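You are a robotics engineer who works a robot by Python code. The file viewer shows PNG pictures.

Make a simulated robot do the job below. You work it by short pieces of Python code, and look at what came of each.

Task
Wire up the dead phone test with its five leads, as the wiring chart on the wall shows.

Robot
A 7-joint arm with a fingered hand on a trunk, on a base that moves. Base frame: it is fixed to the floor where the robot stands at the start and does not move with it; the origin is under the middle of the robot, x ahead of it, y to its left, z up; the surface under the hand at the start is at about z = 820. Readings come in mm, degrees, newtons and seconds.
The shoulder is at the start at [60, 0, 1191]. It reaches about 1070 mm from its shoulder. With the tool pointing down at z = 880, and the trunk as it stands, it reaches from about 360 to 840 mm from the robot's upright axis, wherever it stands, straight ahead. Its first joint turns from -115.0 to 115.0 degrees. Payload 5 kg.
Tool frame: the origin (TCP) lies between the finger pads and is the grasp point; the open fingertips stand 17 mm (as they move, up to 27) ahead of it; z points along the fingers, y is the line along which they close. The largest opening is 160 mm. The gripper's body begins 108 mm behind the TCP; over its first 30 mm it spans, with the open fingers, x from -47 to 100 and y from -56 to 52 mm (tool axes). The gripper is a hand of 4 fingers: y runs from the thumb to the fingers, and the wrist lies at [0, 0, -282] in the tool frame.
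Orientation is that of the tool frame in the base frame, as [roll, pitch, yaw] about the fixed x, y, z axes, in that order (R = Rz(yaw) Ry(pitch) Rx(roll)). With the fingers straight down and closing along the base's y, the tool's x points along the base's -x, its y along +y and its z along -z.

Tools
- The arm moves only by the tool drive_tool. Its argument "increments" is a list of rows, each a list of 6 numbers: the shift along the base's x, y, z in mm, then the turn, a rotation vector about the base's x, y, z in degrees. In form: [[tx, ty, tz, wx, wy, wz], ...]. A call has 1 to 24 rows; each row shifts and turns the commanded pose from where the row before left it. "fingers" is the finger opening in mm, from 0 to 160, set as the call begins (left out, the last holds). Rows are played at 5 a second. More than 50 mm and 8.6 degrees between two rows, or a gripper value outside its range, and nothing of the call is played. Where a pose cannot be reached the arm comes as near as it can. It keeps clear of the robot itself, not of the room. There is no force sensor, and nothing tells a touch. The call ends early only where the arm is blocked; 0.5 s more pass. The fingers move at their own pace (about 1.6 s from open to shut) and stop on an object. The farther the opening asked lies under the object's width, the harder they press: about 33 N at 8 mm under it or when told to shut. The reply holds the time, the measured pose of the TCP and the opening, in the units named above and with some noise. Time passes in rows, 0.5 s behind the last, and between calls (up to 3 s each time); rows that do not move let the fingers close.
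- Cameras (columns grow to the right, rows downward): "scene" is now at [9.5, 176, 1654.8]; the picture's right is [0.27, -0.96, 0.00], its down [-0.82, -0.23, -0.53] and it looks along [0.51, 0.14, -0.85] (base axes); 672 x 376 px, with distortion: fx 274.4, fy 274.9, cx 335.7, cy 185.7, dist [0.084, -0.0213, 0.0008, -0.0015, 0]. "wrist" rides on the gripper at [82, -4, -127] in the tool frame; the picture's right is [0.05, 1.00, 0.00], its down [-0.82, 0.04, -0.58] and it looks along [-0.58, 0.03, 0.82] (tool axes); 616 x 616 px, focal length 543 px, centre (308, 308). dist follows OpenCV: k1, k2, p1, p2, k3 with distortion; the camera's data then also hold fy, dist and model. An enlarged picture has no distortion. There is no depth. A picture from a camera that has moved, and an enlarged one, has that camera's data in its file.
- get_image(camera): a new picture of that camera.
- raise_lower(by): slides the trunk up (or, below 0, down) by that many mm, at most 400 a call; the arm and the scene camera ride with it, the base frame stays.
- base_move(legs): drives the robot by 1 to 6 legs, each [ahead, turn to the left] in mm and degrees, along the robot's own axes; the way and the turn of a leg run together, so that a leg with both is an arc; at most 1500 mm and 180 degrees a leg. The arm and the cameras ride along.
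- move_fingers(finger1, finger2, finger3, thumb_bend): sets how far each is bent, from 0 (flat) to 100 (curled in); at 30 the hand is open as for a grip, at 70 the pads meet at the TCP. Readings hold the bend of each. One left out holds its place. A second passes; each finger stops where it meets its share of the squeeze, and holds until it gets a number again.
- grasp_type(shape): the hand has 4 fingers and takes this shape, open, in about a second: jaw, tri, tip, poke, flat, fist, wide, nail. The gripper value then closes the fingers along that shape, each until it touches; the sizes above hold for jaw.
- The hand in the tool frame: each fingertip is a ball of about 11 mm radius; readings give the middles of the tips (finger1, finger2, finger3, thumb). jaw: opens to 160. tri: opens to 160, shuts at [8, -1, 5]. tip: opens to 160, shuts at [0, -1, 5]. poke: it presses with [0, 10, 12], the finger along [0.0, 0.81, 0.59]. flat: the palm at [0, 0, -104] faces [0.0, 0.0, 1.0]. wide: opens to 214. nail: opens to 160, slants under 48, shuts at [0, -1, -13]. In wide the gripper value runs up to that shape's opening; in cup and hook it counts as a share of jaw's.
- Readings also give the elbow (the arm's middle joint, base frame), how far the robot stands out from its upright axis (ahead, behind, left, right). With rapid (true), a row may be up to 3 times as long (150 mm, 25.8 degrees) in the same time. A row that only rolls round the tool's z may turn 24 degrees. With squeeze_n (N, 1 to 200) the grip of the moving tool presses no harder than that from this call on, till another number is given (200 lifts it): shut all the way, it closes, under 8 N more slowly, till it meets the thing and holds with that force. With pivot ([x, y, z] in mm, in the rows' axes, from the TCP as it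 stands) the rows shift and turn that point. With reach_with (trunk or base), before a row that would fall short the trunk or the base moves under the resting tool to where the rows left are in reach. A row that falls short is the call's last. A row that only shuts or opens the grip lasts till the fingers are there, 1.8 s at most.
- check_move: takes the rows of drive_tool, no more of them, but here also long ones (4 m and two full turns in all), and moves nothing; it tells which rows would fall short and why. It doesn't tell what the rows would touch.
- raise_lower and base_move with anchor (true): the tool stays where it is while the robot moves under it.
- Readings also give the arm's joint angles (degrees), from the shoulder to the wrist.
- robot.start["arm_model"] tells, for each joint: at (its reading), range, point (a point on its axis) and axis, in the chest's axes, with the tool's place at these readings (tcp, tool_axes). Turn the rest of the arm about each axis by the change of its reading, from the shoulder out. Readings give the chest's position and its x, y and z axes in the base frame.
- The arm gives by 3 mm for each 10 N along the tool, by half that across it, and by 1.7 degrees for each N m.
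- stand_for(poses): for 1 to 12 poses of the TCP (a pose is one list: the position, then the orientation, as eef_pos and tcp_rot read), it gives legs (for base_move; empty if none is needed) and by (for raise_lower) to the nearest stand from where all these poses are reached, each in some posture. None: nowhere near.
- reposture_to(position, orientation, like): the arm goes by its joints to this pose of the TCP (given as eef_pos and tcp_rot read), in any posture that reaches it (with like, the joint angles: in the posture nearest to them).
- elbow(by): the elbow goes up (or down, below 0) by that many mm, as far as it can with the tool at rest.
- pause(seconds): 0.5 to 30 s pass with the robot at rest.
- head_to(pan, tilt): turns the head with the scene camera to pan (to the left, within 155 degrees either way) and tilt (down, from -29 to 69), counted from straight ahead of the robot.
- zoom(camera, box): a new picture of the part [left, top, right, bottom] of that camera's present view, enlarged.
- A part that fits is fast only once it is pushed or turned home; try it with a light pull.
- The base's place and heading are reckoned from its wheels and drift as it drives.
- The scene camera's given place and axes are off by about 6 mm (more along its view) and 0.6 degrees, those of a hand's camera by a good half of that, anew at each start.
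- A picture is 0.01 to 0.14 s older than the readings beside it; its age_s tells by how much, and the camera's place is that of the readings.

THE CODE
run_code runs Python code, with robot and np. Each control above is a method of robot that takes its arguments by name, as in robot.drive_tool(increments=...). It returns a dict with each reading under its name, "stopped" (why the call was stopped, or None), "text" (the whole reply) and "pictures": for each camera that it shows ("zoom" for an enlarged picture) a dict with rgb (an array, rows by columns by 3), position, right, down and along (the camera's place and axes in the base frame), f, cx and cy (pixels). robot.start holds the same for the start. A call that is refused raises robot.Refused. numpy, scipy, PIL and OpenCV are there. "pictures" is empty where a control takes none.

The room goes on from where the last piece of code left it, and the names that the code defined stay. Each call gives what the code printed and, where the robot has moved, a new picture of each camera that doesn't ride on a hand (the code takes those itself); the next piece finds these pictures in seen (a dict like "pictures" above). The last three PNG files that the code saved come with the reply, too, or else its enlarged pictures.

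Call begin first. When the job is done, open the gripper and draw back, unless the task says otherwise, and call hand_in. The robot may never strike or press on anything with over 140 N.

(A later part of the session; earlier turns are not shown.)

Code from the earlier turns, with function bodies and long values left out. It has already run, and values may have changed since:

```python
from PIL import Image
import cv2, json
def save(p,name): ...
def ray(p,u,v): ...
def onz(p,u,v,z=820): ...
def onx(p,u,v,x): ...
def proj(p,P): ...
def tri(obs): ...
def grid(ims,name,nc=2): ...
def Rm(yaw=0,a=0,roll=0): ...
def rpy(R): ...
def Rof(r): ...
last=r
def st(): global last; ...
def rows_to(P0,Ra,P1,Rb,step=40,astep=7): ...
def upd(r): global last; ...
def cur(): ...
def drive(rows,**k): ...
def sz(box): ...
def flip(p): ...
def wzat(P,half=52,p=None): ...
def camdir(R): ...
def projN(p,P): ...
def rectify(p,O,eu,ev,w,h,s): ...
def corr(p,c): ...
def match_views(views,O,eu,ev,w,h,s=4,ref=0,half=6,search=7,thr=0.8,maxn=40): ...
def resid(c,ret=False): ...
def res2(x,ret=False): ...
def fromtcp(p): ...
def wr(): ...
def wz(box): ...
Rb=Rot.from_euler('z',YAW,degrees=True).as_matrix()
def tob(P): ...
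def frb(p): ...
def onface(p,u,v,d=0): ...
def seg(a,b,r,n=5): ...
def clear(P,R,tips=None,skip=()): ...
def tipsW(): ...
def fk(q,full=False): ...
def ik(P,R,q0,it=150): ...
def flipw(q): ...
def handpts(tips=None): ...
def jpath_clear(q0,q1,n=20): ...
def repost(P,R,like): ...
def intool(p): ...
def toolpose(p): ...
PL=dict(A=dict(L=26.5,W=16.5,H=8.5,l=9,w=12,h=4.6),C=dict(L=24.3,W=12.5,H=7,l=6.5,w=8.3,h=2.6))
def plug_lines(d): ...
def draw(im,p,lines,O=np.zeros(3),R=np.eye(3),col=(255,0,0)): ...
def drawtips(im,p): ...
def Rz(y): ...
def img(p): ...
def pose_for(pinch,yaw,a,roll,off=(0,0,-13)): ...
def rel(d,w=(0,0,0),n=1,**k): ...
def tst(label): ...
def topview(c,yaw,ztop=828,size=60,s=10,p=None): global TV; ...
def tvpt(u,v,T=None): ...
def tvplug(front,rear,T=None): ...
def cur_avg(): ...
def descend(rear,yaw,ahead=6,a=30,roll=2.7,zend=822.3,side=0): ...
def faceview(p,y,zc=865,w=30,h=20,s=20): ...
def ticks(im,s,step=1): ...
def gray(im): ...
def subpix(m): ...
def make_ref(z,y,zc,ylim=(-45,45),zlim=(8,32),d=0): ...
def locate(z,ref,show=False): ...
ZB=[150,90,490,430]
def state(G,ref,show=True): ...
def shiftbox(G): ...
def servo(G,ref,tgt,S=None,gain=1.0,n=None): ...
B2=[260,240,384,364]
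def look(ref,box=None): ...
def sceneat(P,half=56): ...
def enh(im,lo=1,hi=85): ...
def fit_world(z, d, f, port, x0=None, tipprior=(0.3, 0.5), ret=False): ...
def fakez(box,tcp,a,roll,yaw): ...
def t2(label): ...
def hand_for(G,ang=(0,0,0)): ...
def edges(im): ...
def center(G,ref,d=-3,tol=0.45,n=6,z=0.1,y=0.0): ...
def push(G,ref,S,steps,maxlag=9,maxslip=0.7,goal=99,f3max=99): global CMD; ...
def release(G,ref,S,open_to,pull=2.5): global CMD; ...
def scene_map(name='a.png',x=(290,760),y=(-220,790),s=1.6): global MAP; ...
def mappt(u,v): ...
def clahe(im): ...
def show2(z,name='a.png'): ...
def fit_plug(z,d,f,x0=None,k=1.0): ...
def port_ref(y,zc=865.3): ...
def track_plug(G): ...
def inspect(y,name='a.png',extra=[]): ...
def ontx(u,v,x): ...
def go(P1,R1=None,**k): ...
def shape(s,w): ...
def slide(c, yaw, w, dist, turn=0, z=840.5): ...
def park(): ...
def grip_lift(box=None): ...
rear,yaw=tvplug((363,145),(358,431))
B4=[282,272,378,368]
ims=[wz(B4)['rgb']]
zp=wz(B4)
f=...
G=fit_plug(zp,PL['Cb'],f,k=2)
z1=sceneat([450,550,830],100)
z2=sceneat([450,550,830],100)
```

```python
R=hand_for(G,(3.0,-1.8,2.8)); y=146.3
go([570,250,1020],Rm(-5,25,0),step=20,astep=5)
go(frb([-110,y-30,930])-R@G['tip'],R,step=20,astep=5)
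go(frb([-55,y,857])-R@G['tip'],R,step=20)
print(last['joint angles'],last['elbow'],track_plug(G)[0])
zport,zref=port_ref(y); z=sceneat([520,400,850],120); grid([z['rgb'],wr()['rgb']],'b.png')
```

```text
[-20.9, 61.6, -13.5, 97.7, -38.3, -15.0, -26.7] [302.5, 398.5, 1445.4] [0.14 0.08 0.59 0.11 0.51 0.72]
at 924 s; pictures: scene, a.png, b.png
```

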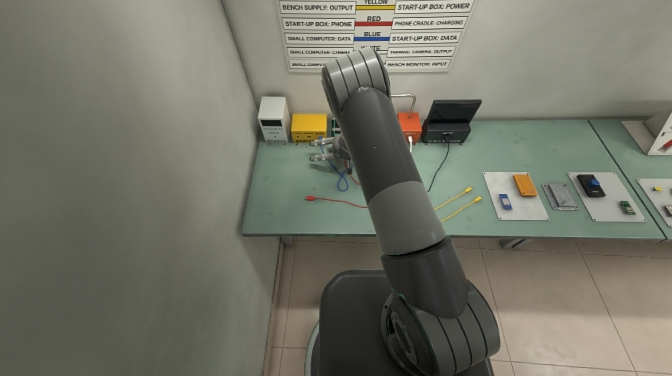

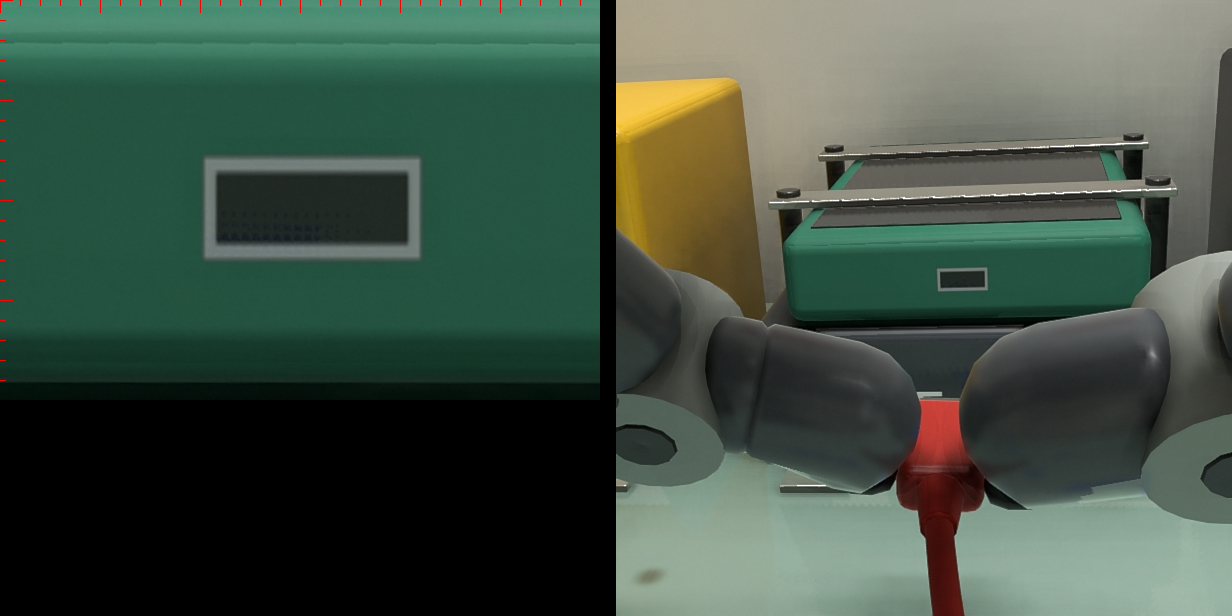

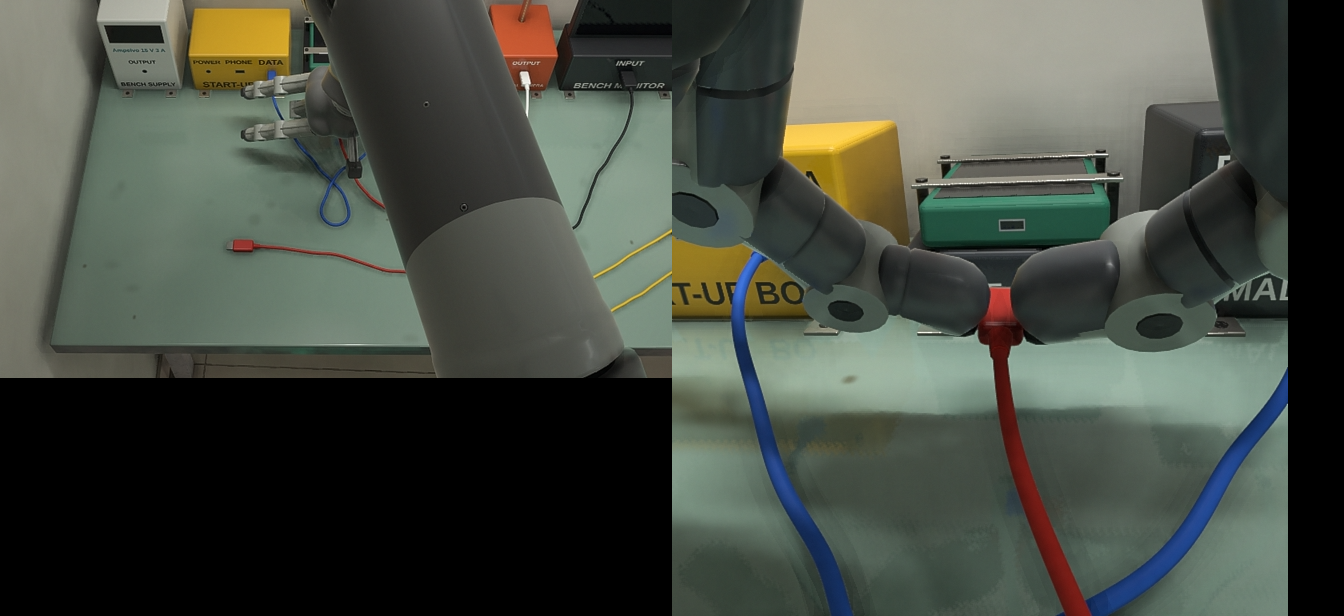

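```python
y=145.7; zc=864.9
go(frb([-21,y,zc])-R@G['tip'],R,step=12,margin=2)
print(ZB)
zport,zref=port_ref(y); z=wz(B4); show2(z,'b.png')
im=rectify(zref,frb([0,y,855]),-Rb[:,1],[0,0,-1],120,90,8); Image.fromarray(im).save('c.png')
```

```text
[150, 90, 490, 430]
at 925 s; pictures: scene, a.png, b.png, c.png
```

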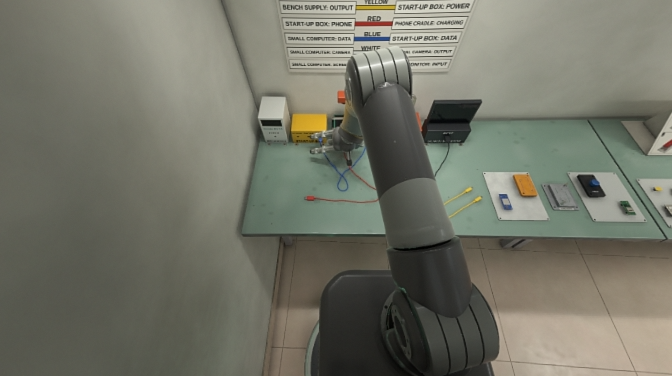

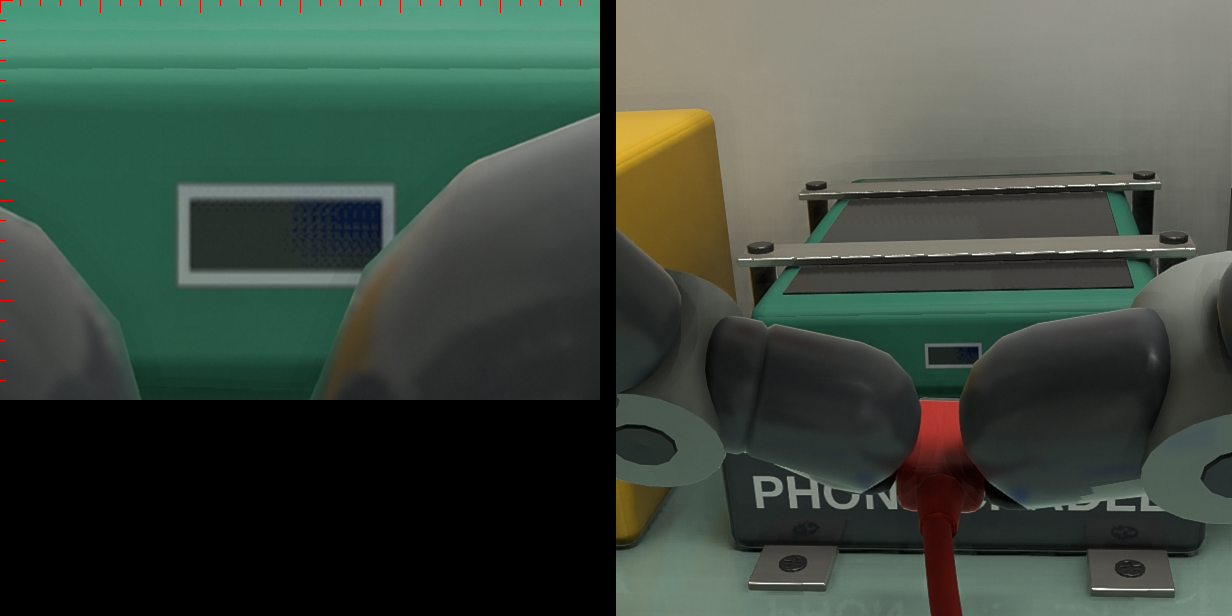

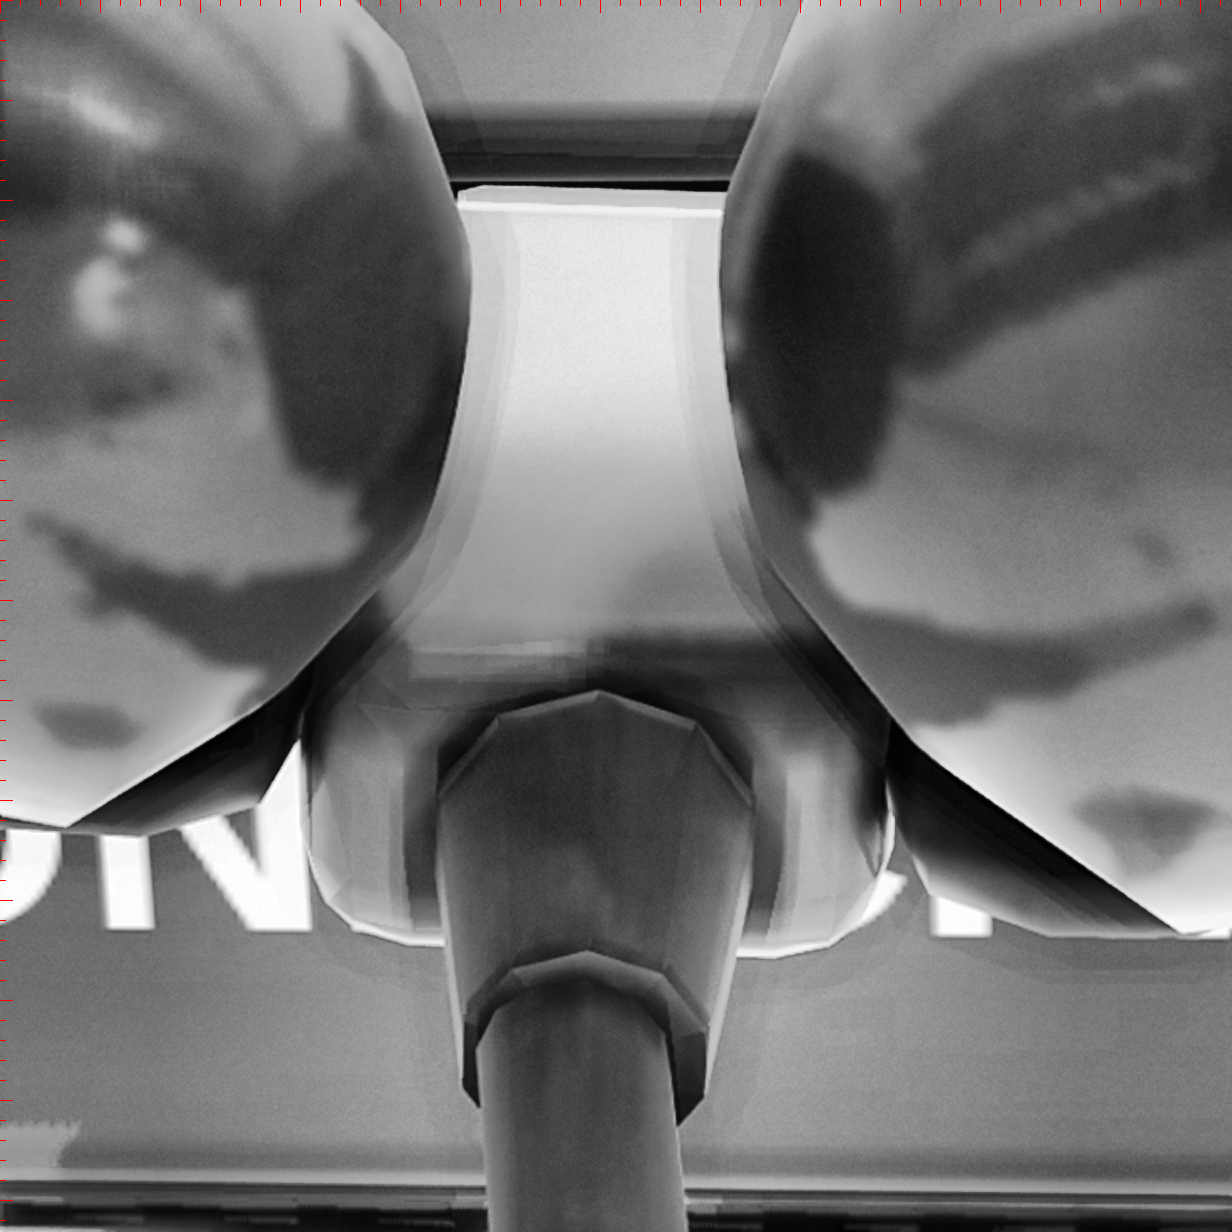

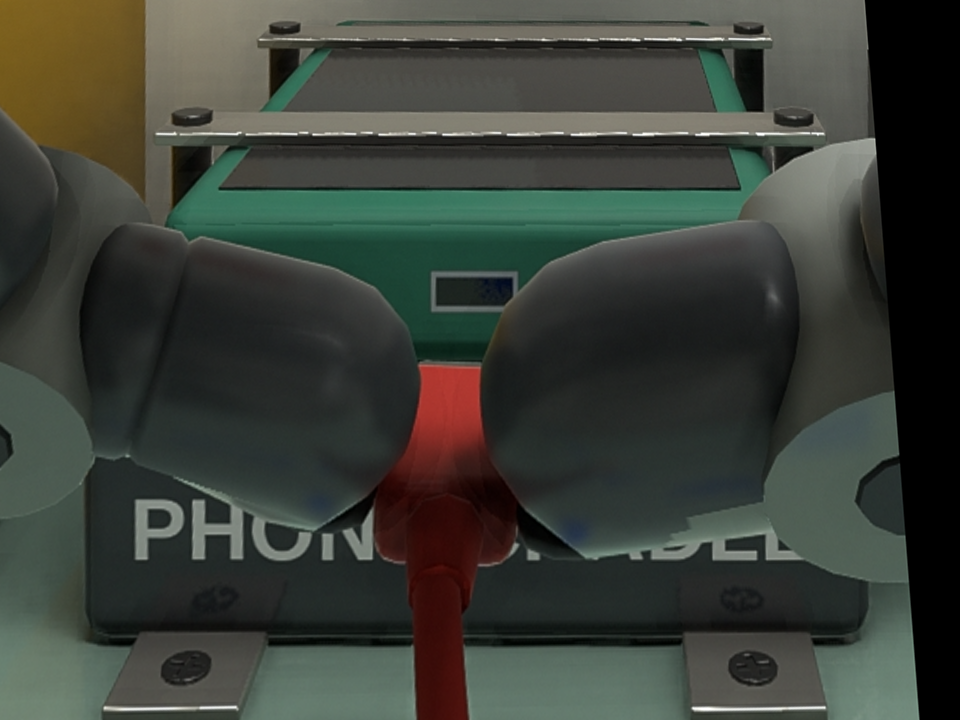

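```python
f=dict(tl=(459,184),ttop=[(720,191)],front=[(480,201),(715,208)],left=[(304,780),(305,830)],right=[(890,830)],bottom=[(420,945),(770,958)],root=(596,810),end=(585,1070))
G=fit_plug(z,PL['Cb'],f,k=2); G['box']=B4
y=146.4; zc=863.15
REF=make_ref(zref,y,zc,(24,45),(-35,-24)); print(len(REF['pts']))
R=hand_for(G,(3.8,-2.0,3.2))
P,R0_=cur(); tip=P+R0_@G['tip']; go(tip-R@G['tip'],R,margin=0)
S1=state(G,REF); S1=center(G,REF,d=-8,tol=0.6); i0=S1['im']; S1=state(G,REF); S1=center(G,REF,d=-3.0,tol=0.3); CMD=S1['tip'][0]; print(S1['f3'],last['joint angles'])
grid([i0,S1['im']],'a.png')
```

```text
tip (fwd,left,up) [26.67 -3.16 -1.52] rear [-4.67 -2.78 -3.4 ] roll,pitch(down+),yaw [-1.36 -3.43 -0.7 ] res [ 0.02 -0.    0.01  0.01 -0.01 -0.01 -0.03  0.03 -0.02  0.02  0.02  0.02]
10
locate 8 [ 0.41  1.45  0.36 -0.01  0.    0.03] 0.0165476520992713
  tip [-22.12  -0.45   1.74] ang [ 3.95 -2.    3.38] f3 front -29.4 slip [0.01 0.05 0.85 0.   0.03 0.96]
centred 2 [-8.14  0.23  0.39] [ 3.92 -1.86  3.41] f3 -15.4 slip [0.04 0.33 0.6  0.   0.04 0.91]
locate 6 [-0.06  0.46 -0.34 -0.01 -0.01 -0.02] 0.007082558927510191
  tip [-8.14  0.23  0.39] ang [ 3.92 -1.86  3.41] f3 front -15.4 slip [0.04 0.33 0.6  0.   0.04 0.91]
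centred 5 [-3.08  0.16  0.43] [ 3.93 -1.85  3.44] f3 -10.4 slip [0.03 0.01 0.73 0.   0.04 0.88]
[-20.36 271.37 907.39] [-4.2, 63.9, 6.3, 86.0, -56.1, 2.9, -32.5]
at 930 s; pictures: scene, a.png
```

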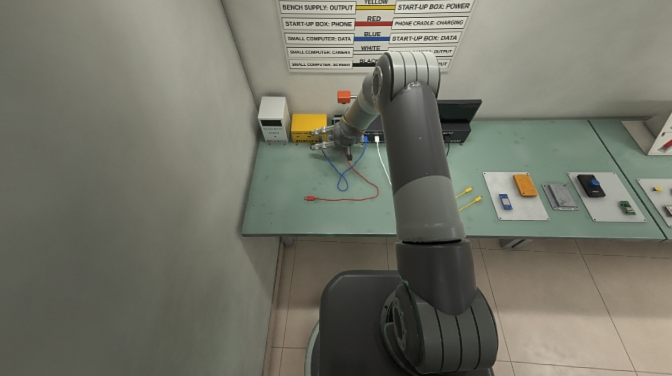

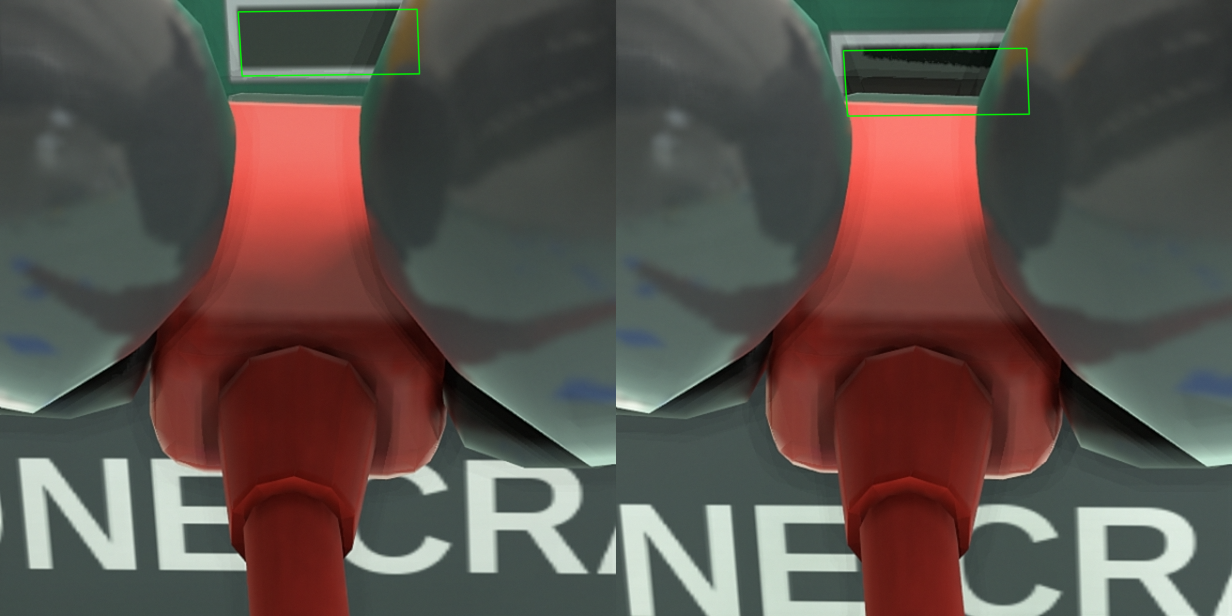

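```python
P,R0_=cur(); tip=P+R0_@G['tip']; R=hand_for(G,(3.0,-1.8,2.5)); go(tip-R@G['tip'],R,margin=0)
S1=center(G,REF,d=-2.0,tol=0.3,z=0.2); CMD=S1['tip'][0]; print(S1['f3'])
S1,ims=push(G,REF,S1,[2,2,2,2,2,2,2,2],maxlag=7,goal=9,f3max=4)
zz=wz([250,220,400,370])
grid([ims[0],ims[min(2,len(ims)-1)],ims[-1],zz['rgb']],'a.png',2); print(S1['f3'])
```

```text
centred 5 [-1.28  0.17  0.43] [ 2.91 -1.82  2.52] f3 -6.5 slip [0.04 0.03 0.71 0.01 0.04 0.93]
[-16.49 272.4  905.15]
tip [-0.06  0.39  0.36] ang [ 2.91 -1.76  2.44] lag 0.8 f3 -5.1 slip [ 0.02  0.03  0.7  -0.    0.07  0.93]
tip [1.58 0.58 0.15] ang [ 2.78 -1.86  2.49] lag 1.1 f3 -3.6 slip [ 0.02 -0.18  0.64 -0.01  0.07  0.92]
tip [1.8  0.04 0.17] ang [ 2.89 -1.78  2.53] lag 2.9 f3 -3.4 slip [ 0.06 -0.18  0.69  0.08  0.02  0.88]
tip [ 2.19 -0.14  0.14] ang [ 2.95 -1.82  2.5 ] lag 4.5 f3 -3.0 slip [ 0.1  -0.34  0.73  0.11  0.04  0.86]
tip [5.64 0.43 0.01] ang [ 2.81 -1.83  2.57] lag 3.1 f3 0.3 slip [ 0.26  0.79  0.5  -0.17  1.72  0.  ]
[ -9.69 272.72 904.5 ]
at 937 s; pictures: scene, a.png
```

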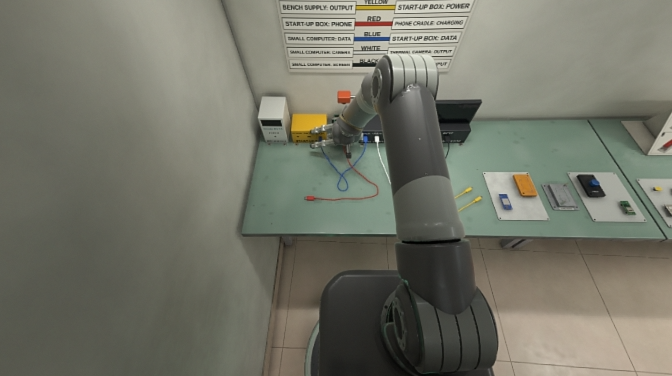

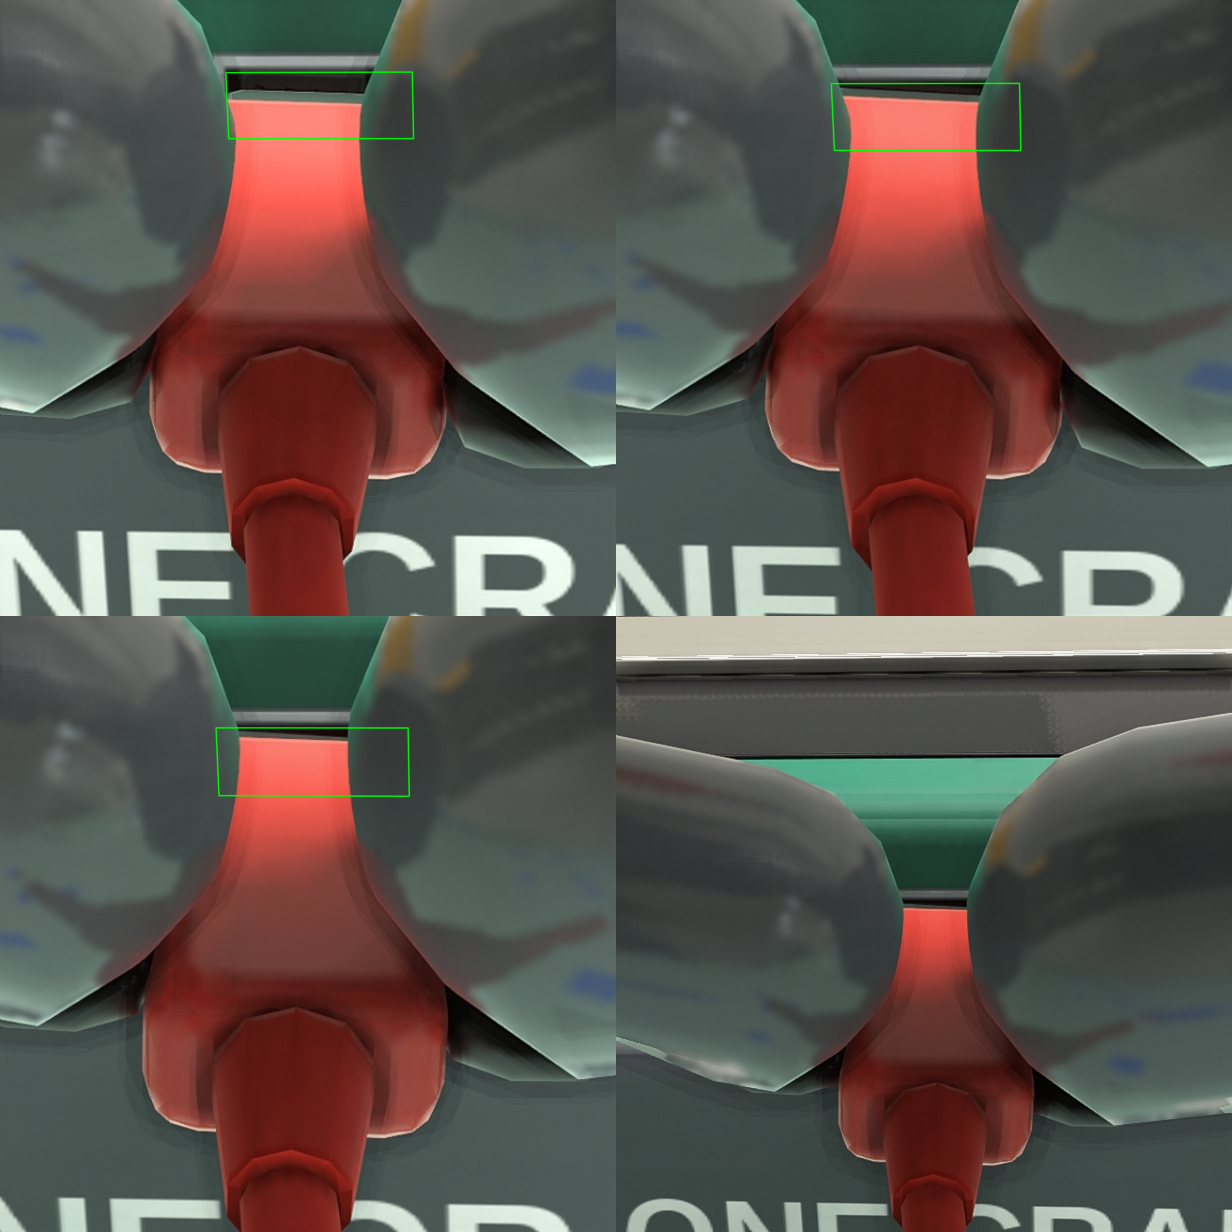

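```python
rel(Rb@[-2.5,0,0],n=2); CMD-=2.5
z=wz(B4); show2(z,'b.png'); S=state(G,REF); print(last['fingertips'])
s=sceneat(frb([-15,146,865]),30); Image.fromarray(s['rgb']).save('a.png')
```

```text
locate 6 [ 0.36  1.55  0.04 -0.03  0.01 -0.01] 0.0035642906142546995
  tip [6.15 0.36 0.06] ang [ 3.16 -2.    2.97] f3 front 0.3 slip [ 0.69  1.03  0.43 -0.09  1.72  0.  ]
[[29.8, 125.4, -15.9], [-0.4, 11.1, -11.1], [-30.3, 125.3, -15.6], [-0.2, -16.6, -13.6]]
at 938 s; pictures: scene, b.png, a.png
```

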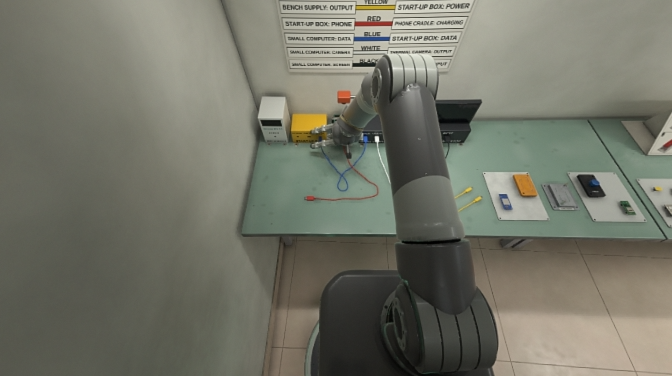

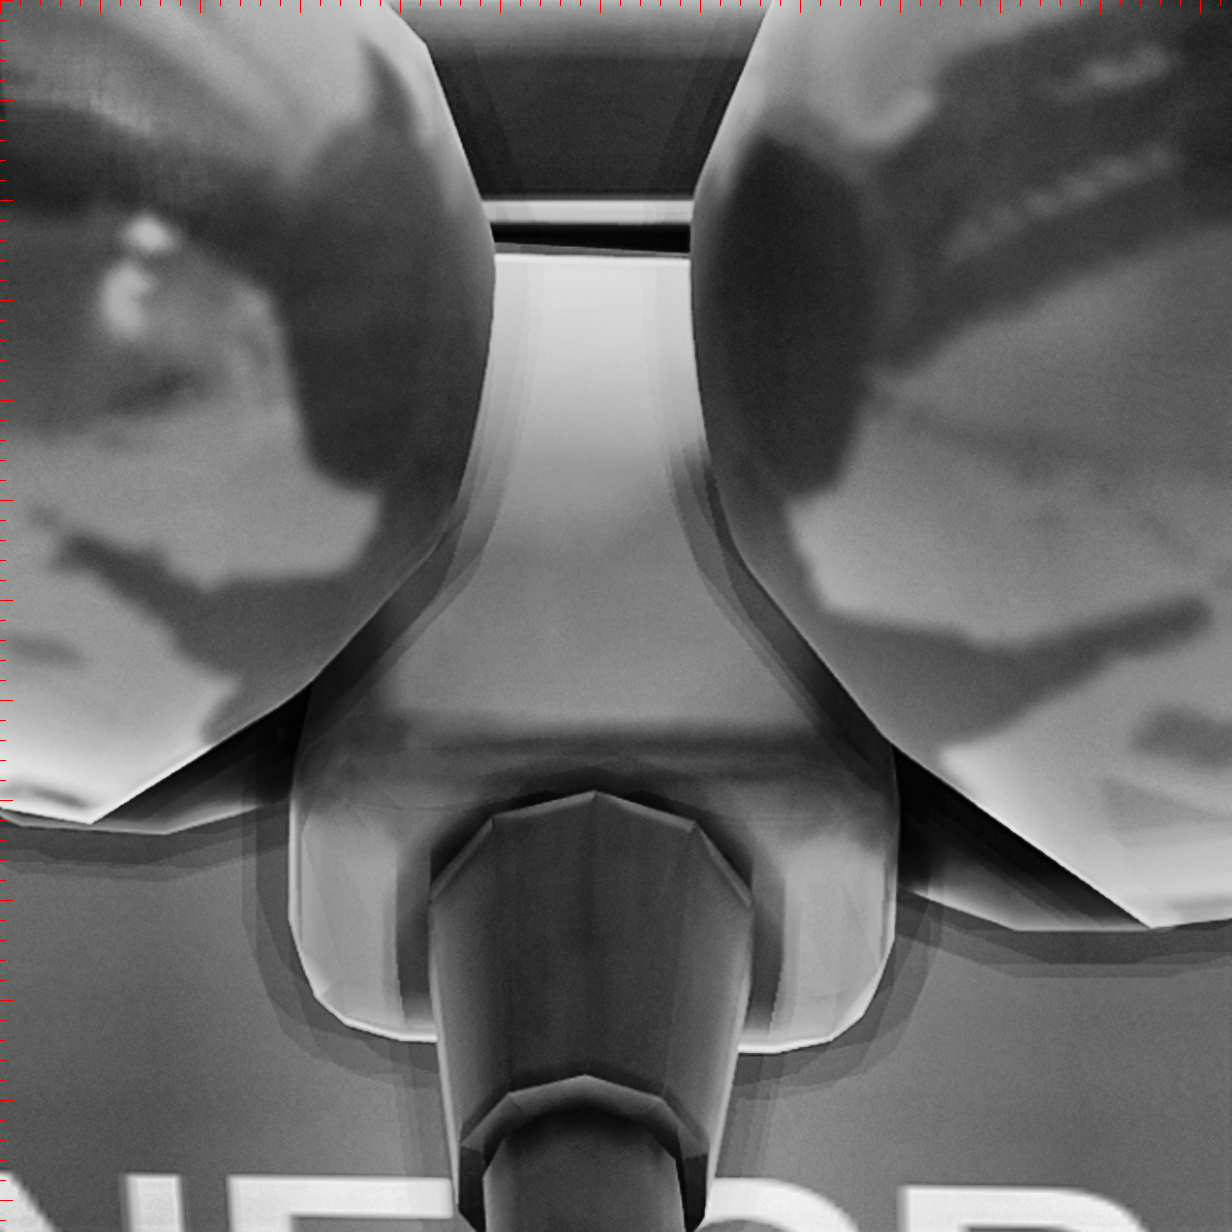

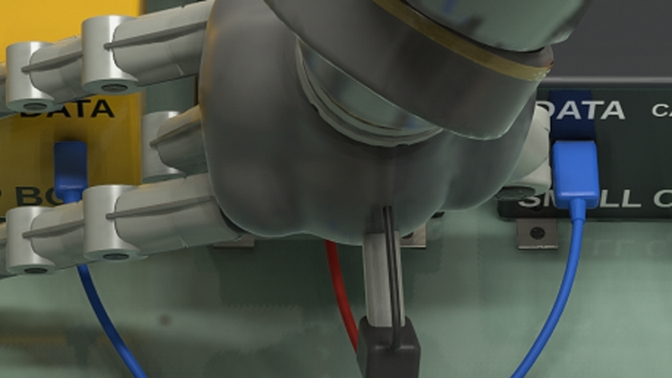

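```python
f=dict(front=[(520,253),(680,258)],left=[(289,830),(289,900)],right=[(899,850),(897,920)],bottom=[(410,1041),(770,1053)],root=(591,910),end=(583,1190))
G2=fit_plug(z,PL['Cb'],f,k=2); G2['box']=B4
S=state(G2,REF); print(S['f3'])
```

```text
tip (fwd,left,up) [20.93 -3.01 -0.29] rear [-10.39  -2.72  -2.59] roll,pitch(down+),yaw [-1.43 -4.2  -0.53] res [ 0.01 -0.01 -0.01 -0.01 -0.    0.02 -0.01  0.01  0.05 -0.01]
locate 6 [ 0.36  1.55  0.05 -0.03  0.01 -0.01] 0.003713329215417806
  tip [0.46 0.03 1.43] ang [ 3.1  -2.79  3.08] f3 front 0.3 slip [-0.   -0.    1.    0.   -0.    0.99]
[ -9.72 271.64 903.63]
at 938 s; pictures: 1914_zoom.png, 1915_zoom.png
```

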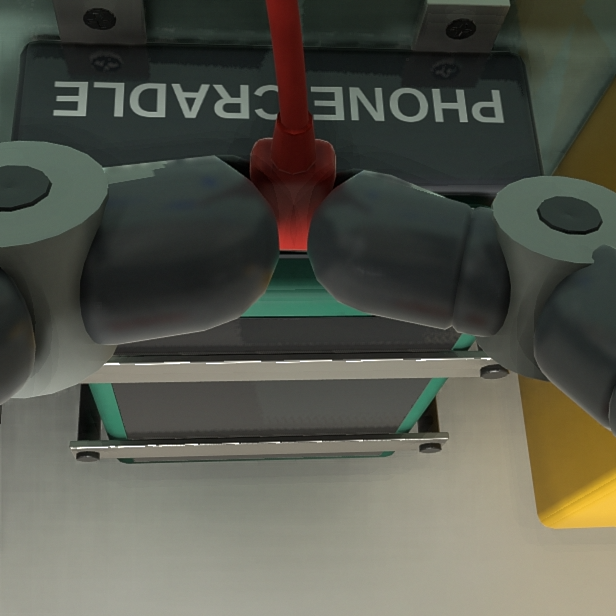

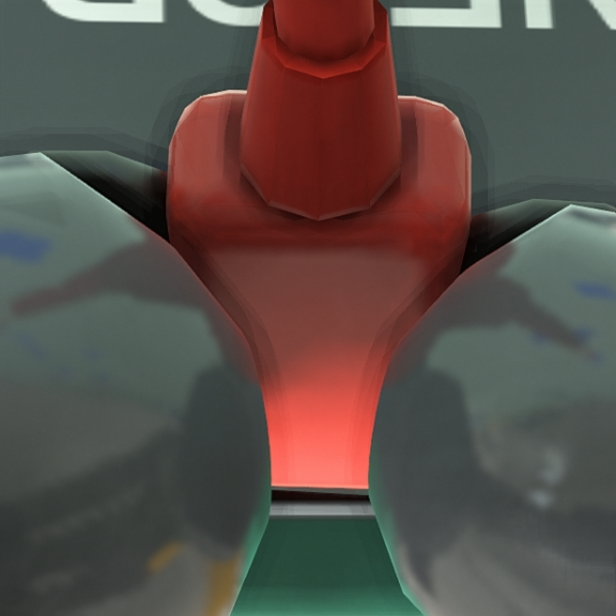

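```python
drive([[0]*6]*3,squeeze_n=2); upd(robot.pause(seconds=1)); print(last['shape'],last['fingertips'])
ims=[wz(B4)['rgb']]
rel(Rb@[-2,0,0],n=2); ims.append(wz(B4)['rgb']); S=state(G2,REF)
grid(ims,'a.png',2)
```

```text
fingers [[29.8, 125.4, -15.9], [-0.4, 11.1, -11.1], [-29.4, 125.8, -15.6], [-0.2, -16.6, -13.6]]
locate 6 [ 0.52  0.38  0.61 -0.01  0.01 -0.01] 0.004976997844410031
  tip [-0.69 -0.54  1.53] ang [ 2.88 -2.66  2.75] f3 front -0.6 slip [-0.01 -0.03  0.93  0.06  0.05  0.95]
at 940 s; pictures: scene, a.png
```

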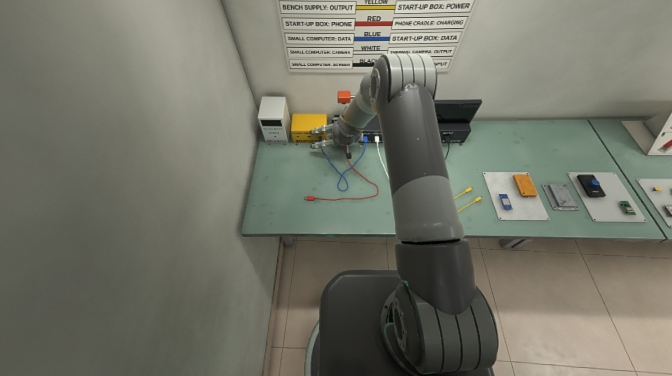

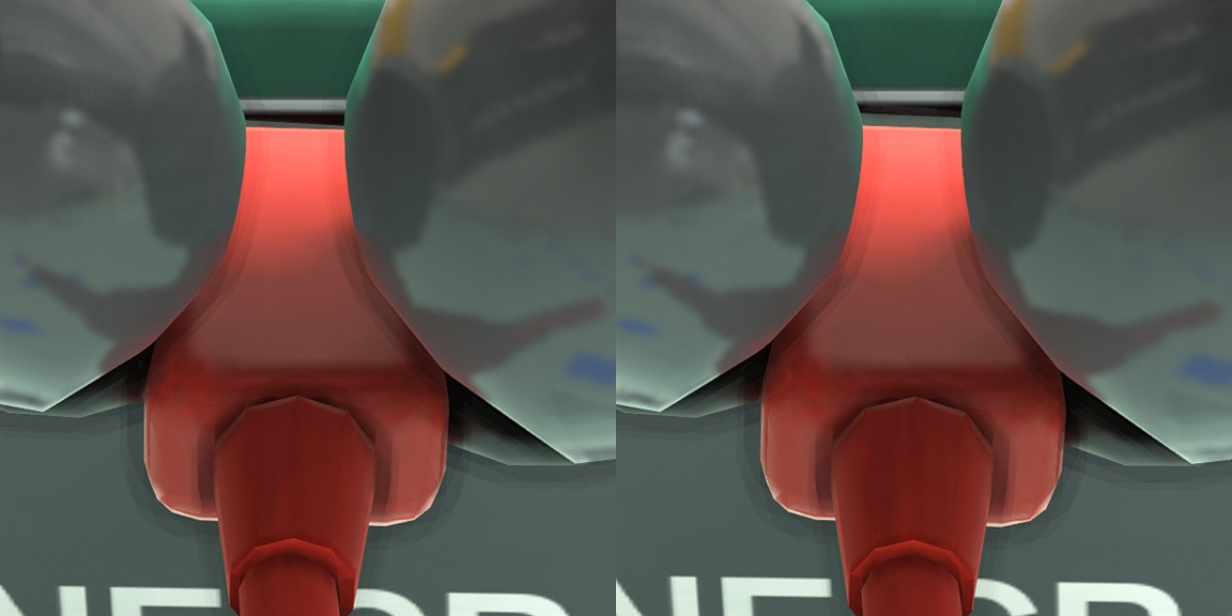

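```python
drive([[0]*6],squeeze_n=200)
rel(Rb@[-20,0,0],n=5); rel(Rb@[-40,0,30],n=3)
go([540,360,980],Rm(-25,26,2),step=25,astep=5)
go([430,335,950],Rm(-52,27,2.4),step=25,astep=5)
go([440,315,875],Rm(-55,27,2.4),step=20)
go([480,255,835],Rm(-55,27,2.4),step=15,skip=('table',))
z=sceneat([450,400,830],120); grid([z['rgb'],wr()['rgb']],'a.png'); print(cur()[0],last['joint angles'])
```

```text
[481.3 255.3 833.2] [-38.3, 64.5, -30.1, 114.2, -15.9, -3.6, 8.6]
at 949 s; pictures: scene, a.png
```

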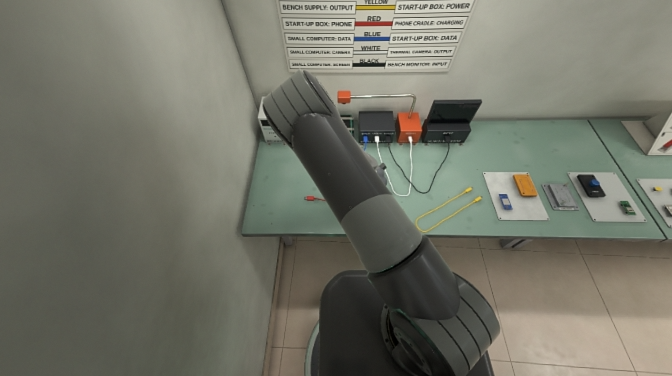

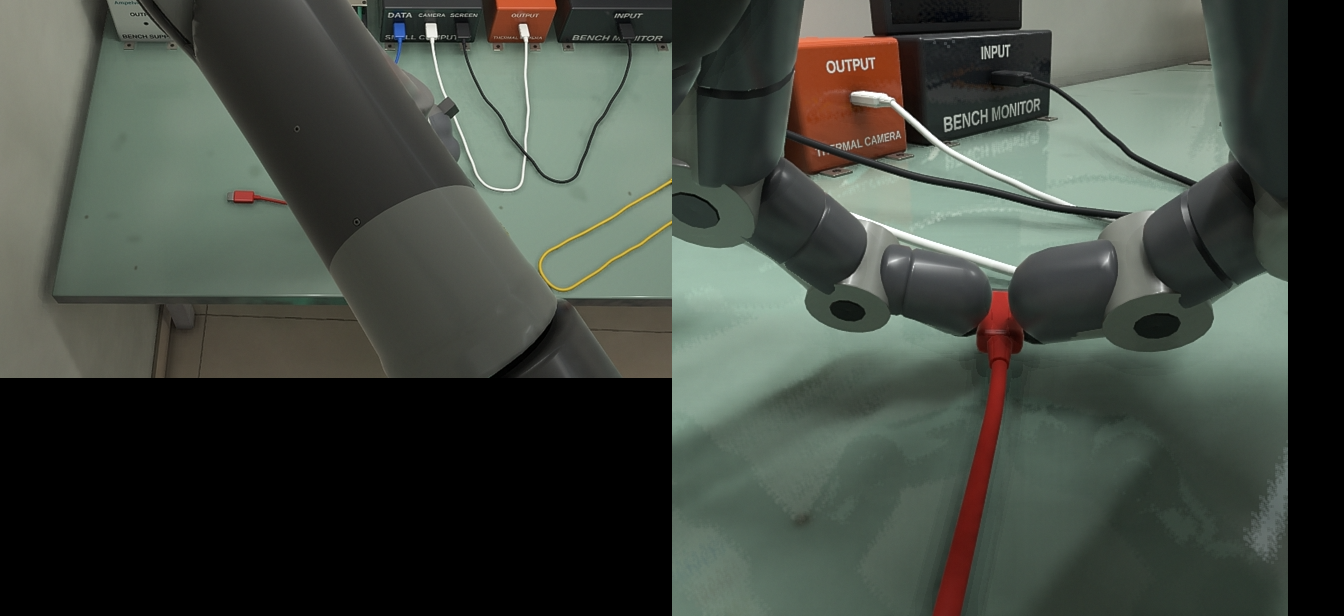

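```python
rel([0,0,-8],n=3); print(cur()[0]); i0=wz([230,240,410,420])['rgb']
drive([[0]*6]*3,fingers=18); i1=wz([230,240,410,420])['rgb']
P,_=cur(); Q=P+Rz(-55)@[-8,0,0]; Q[2]=829
go(Q,Rm(-55,35,4.4),skip=('table',),step=4,astep=3); print(cur()[0],tipsW()[:,2]); z=wz([230,240,410,420]); i2=z['rgb']
grid([i0,i1,i2,wr()['rgb']],'a.png',2); print(last['joint angles'])
```

```text
[480.2 254.9 827.3]
[476.5 262.2 827.8] [831.88 839.06 866.38 837.06]
[-51.9, 73.1, -37.9, 115.5, -6.4, -7.2, 15.0]
at 953 s; pictures: scene, a.png
```

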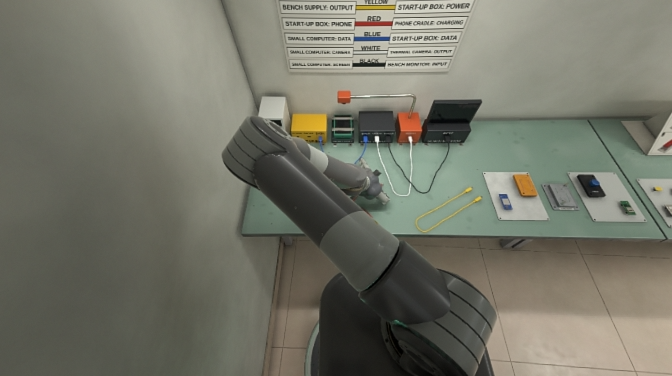

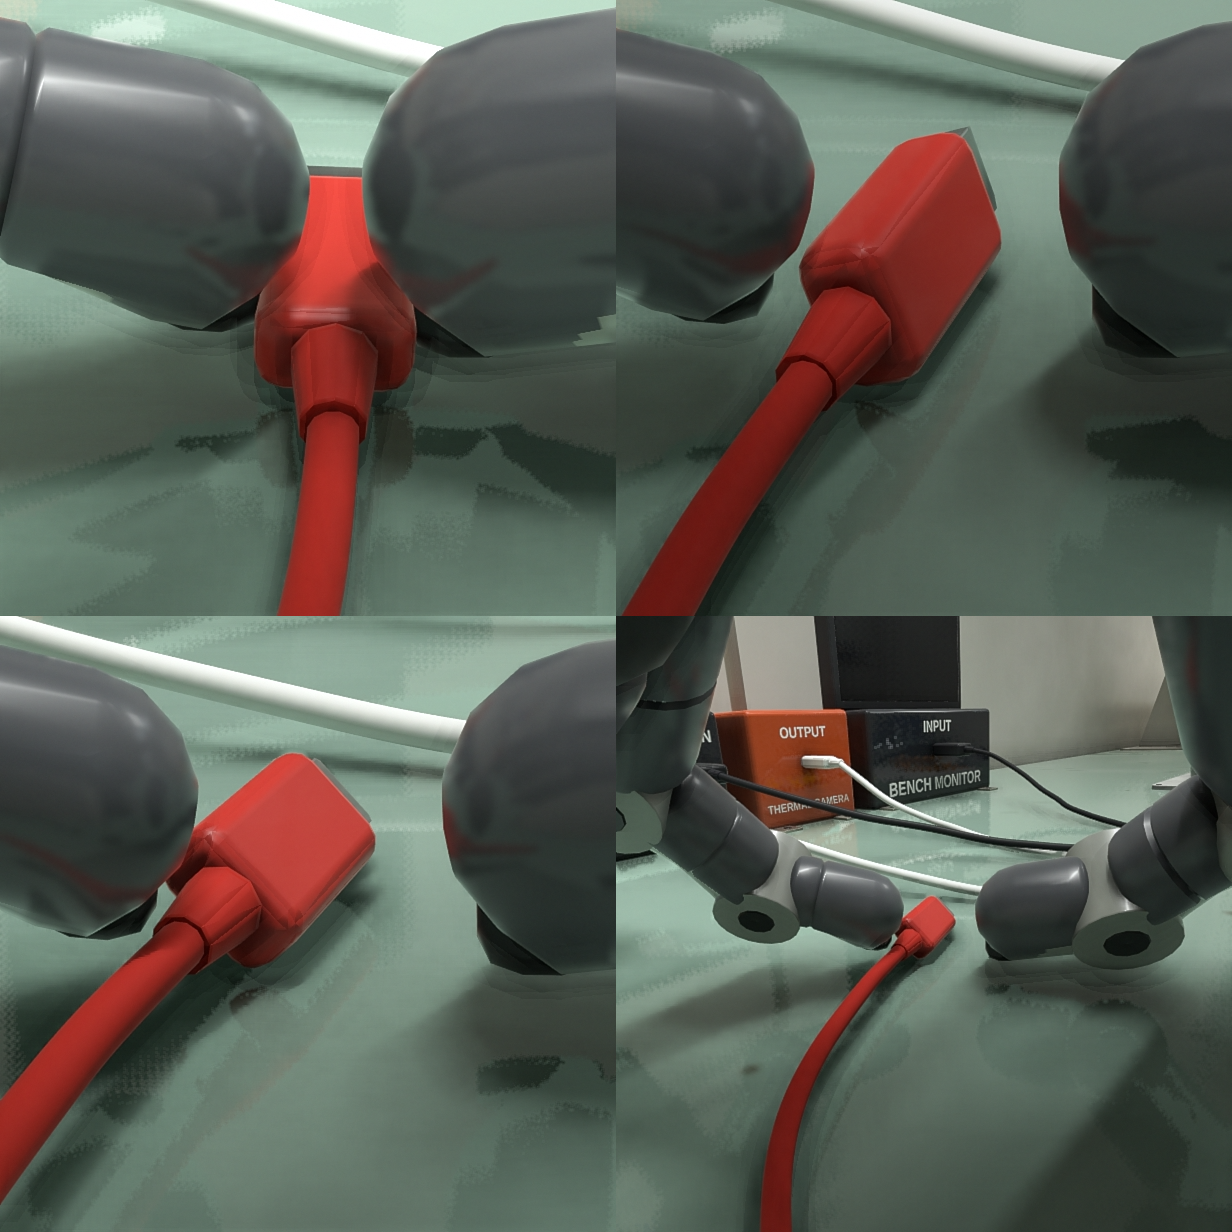

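```python
drive([[0]*6]*3,fingers=36); i0=wz([230,240,410,420])['rgb']
rel([0,0,35],n=4)
c=np.array([482,252.]); yw=-65
Q=c+(Rz(yw)@[20,0,0])[:2]
go([Q[0],Q[1],882],Rm(yw,0))
p=wr(); im=topview(c,yw,827,75,8,p); grid([i0,im,p['rgb']],'a.png',3)
```

```text
at 958 s; pictures: scene, a.png
```

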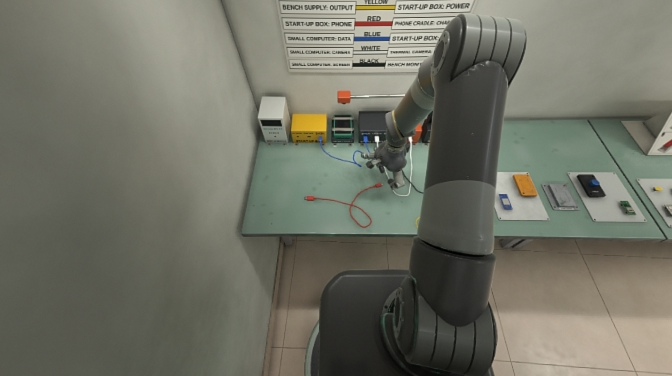

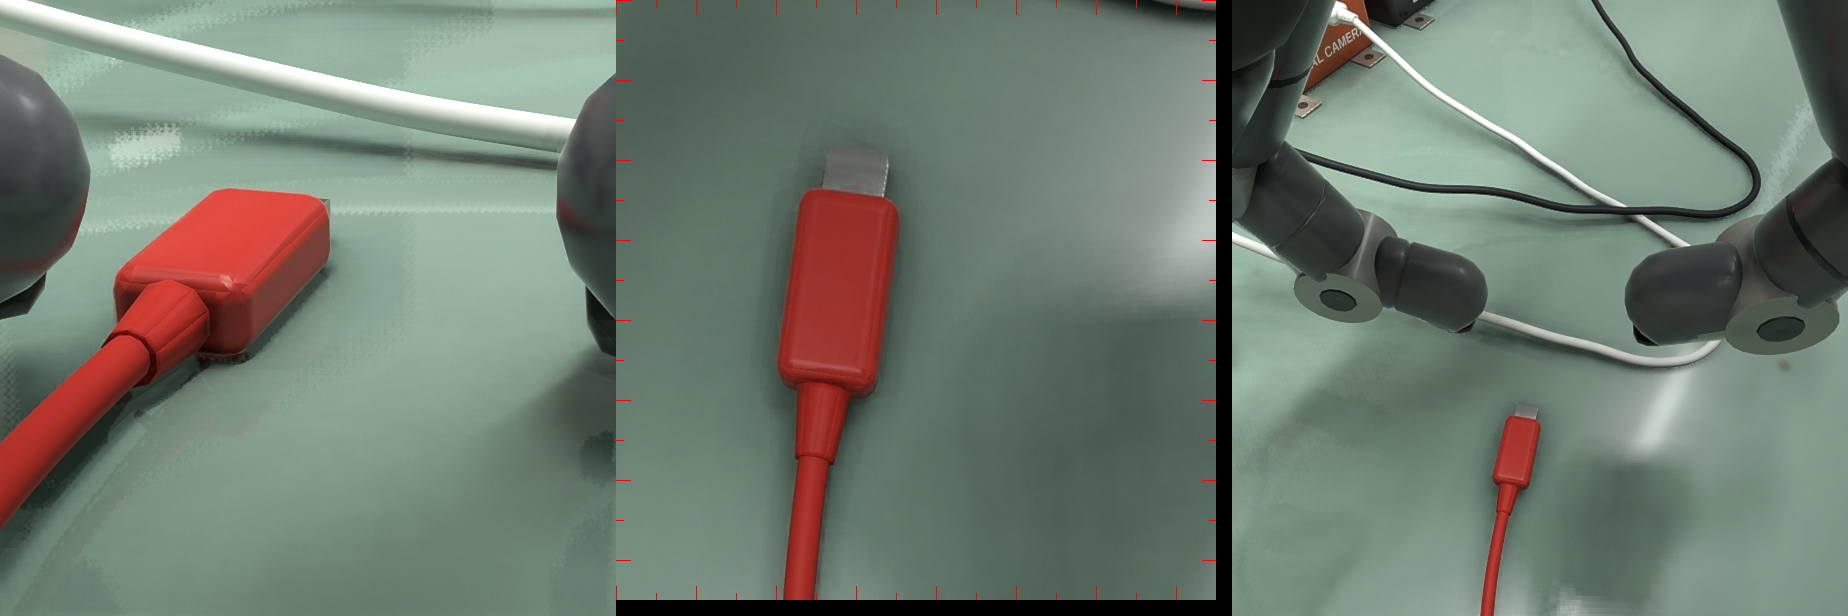

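```python
z=sceneat([570,350,860],45); z2=sceneat([520,380,830],100); grid([z['rgb'],z2['rgb']],'a.png'); print(tipsW(),cur()[0])
Image.fromarray(cv2.resize(z['rgb'],None,fx=2,fy=2,interpolation=cv2.INTER_CUBIC)).save('b.png')
```

```text
[[588.65 313.8  893.93]
 [515.14 245.83 893.85]
 [614.57 260.35 897.13]
 [461.5  221.49 895.85]] [489.3 234.7 881.8]
at 958 s; pictures: a.png, b.png
```

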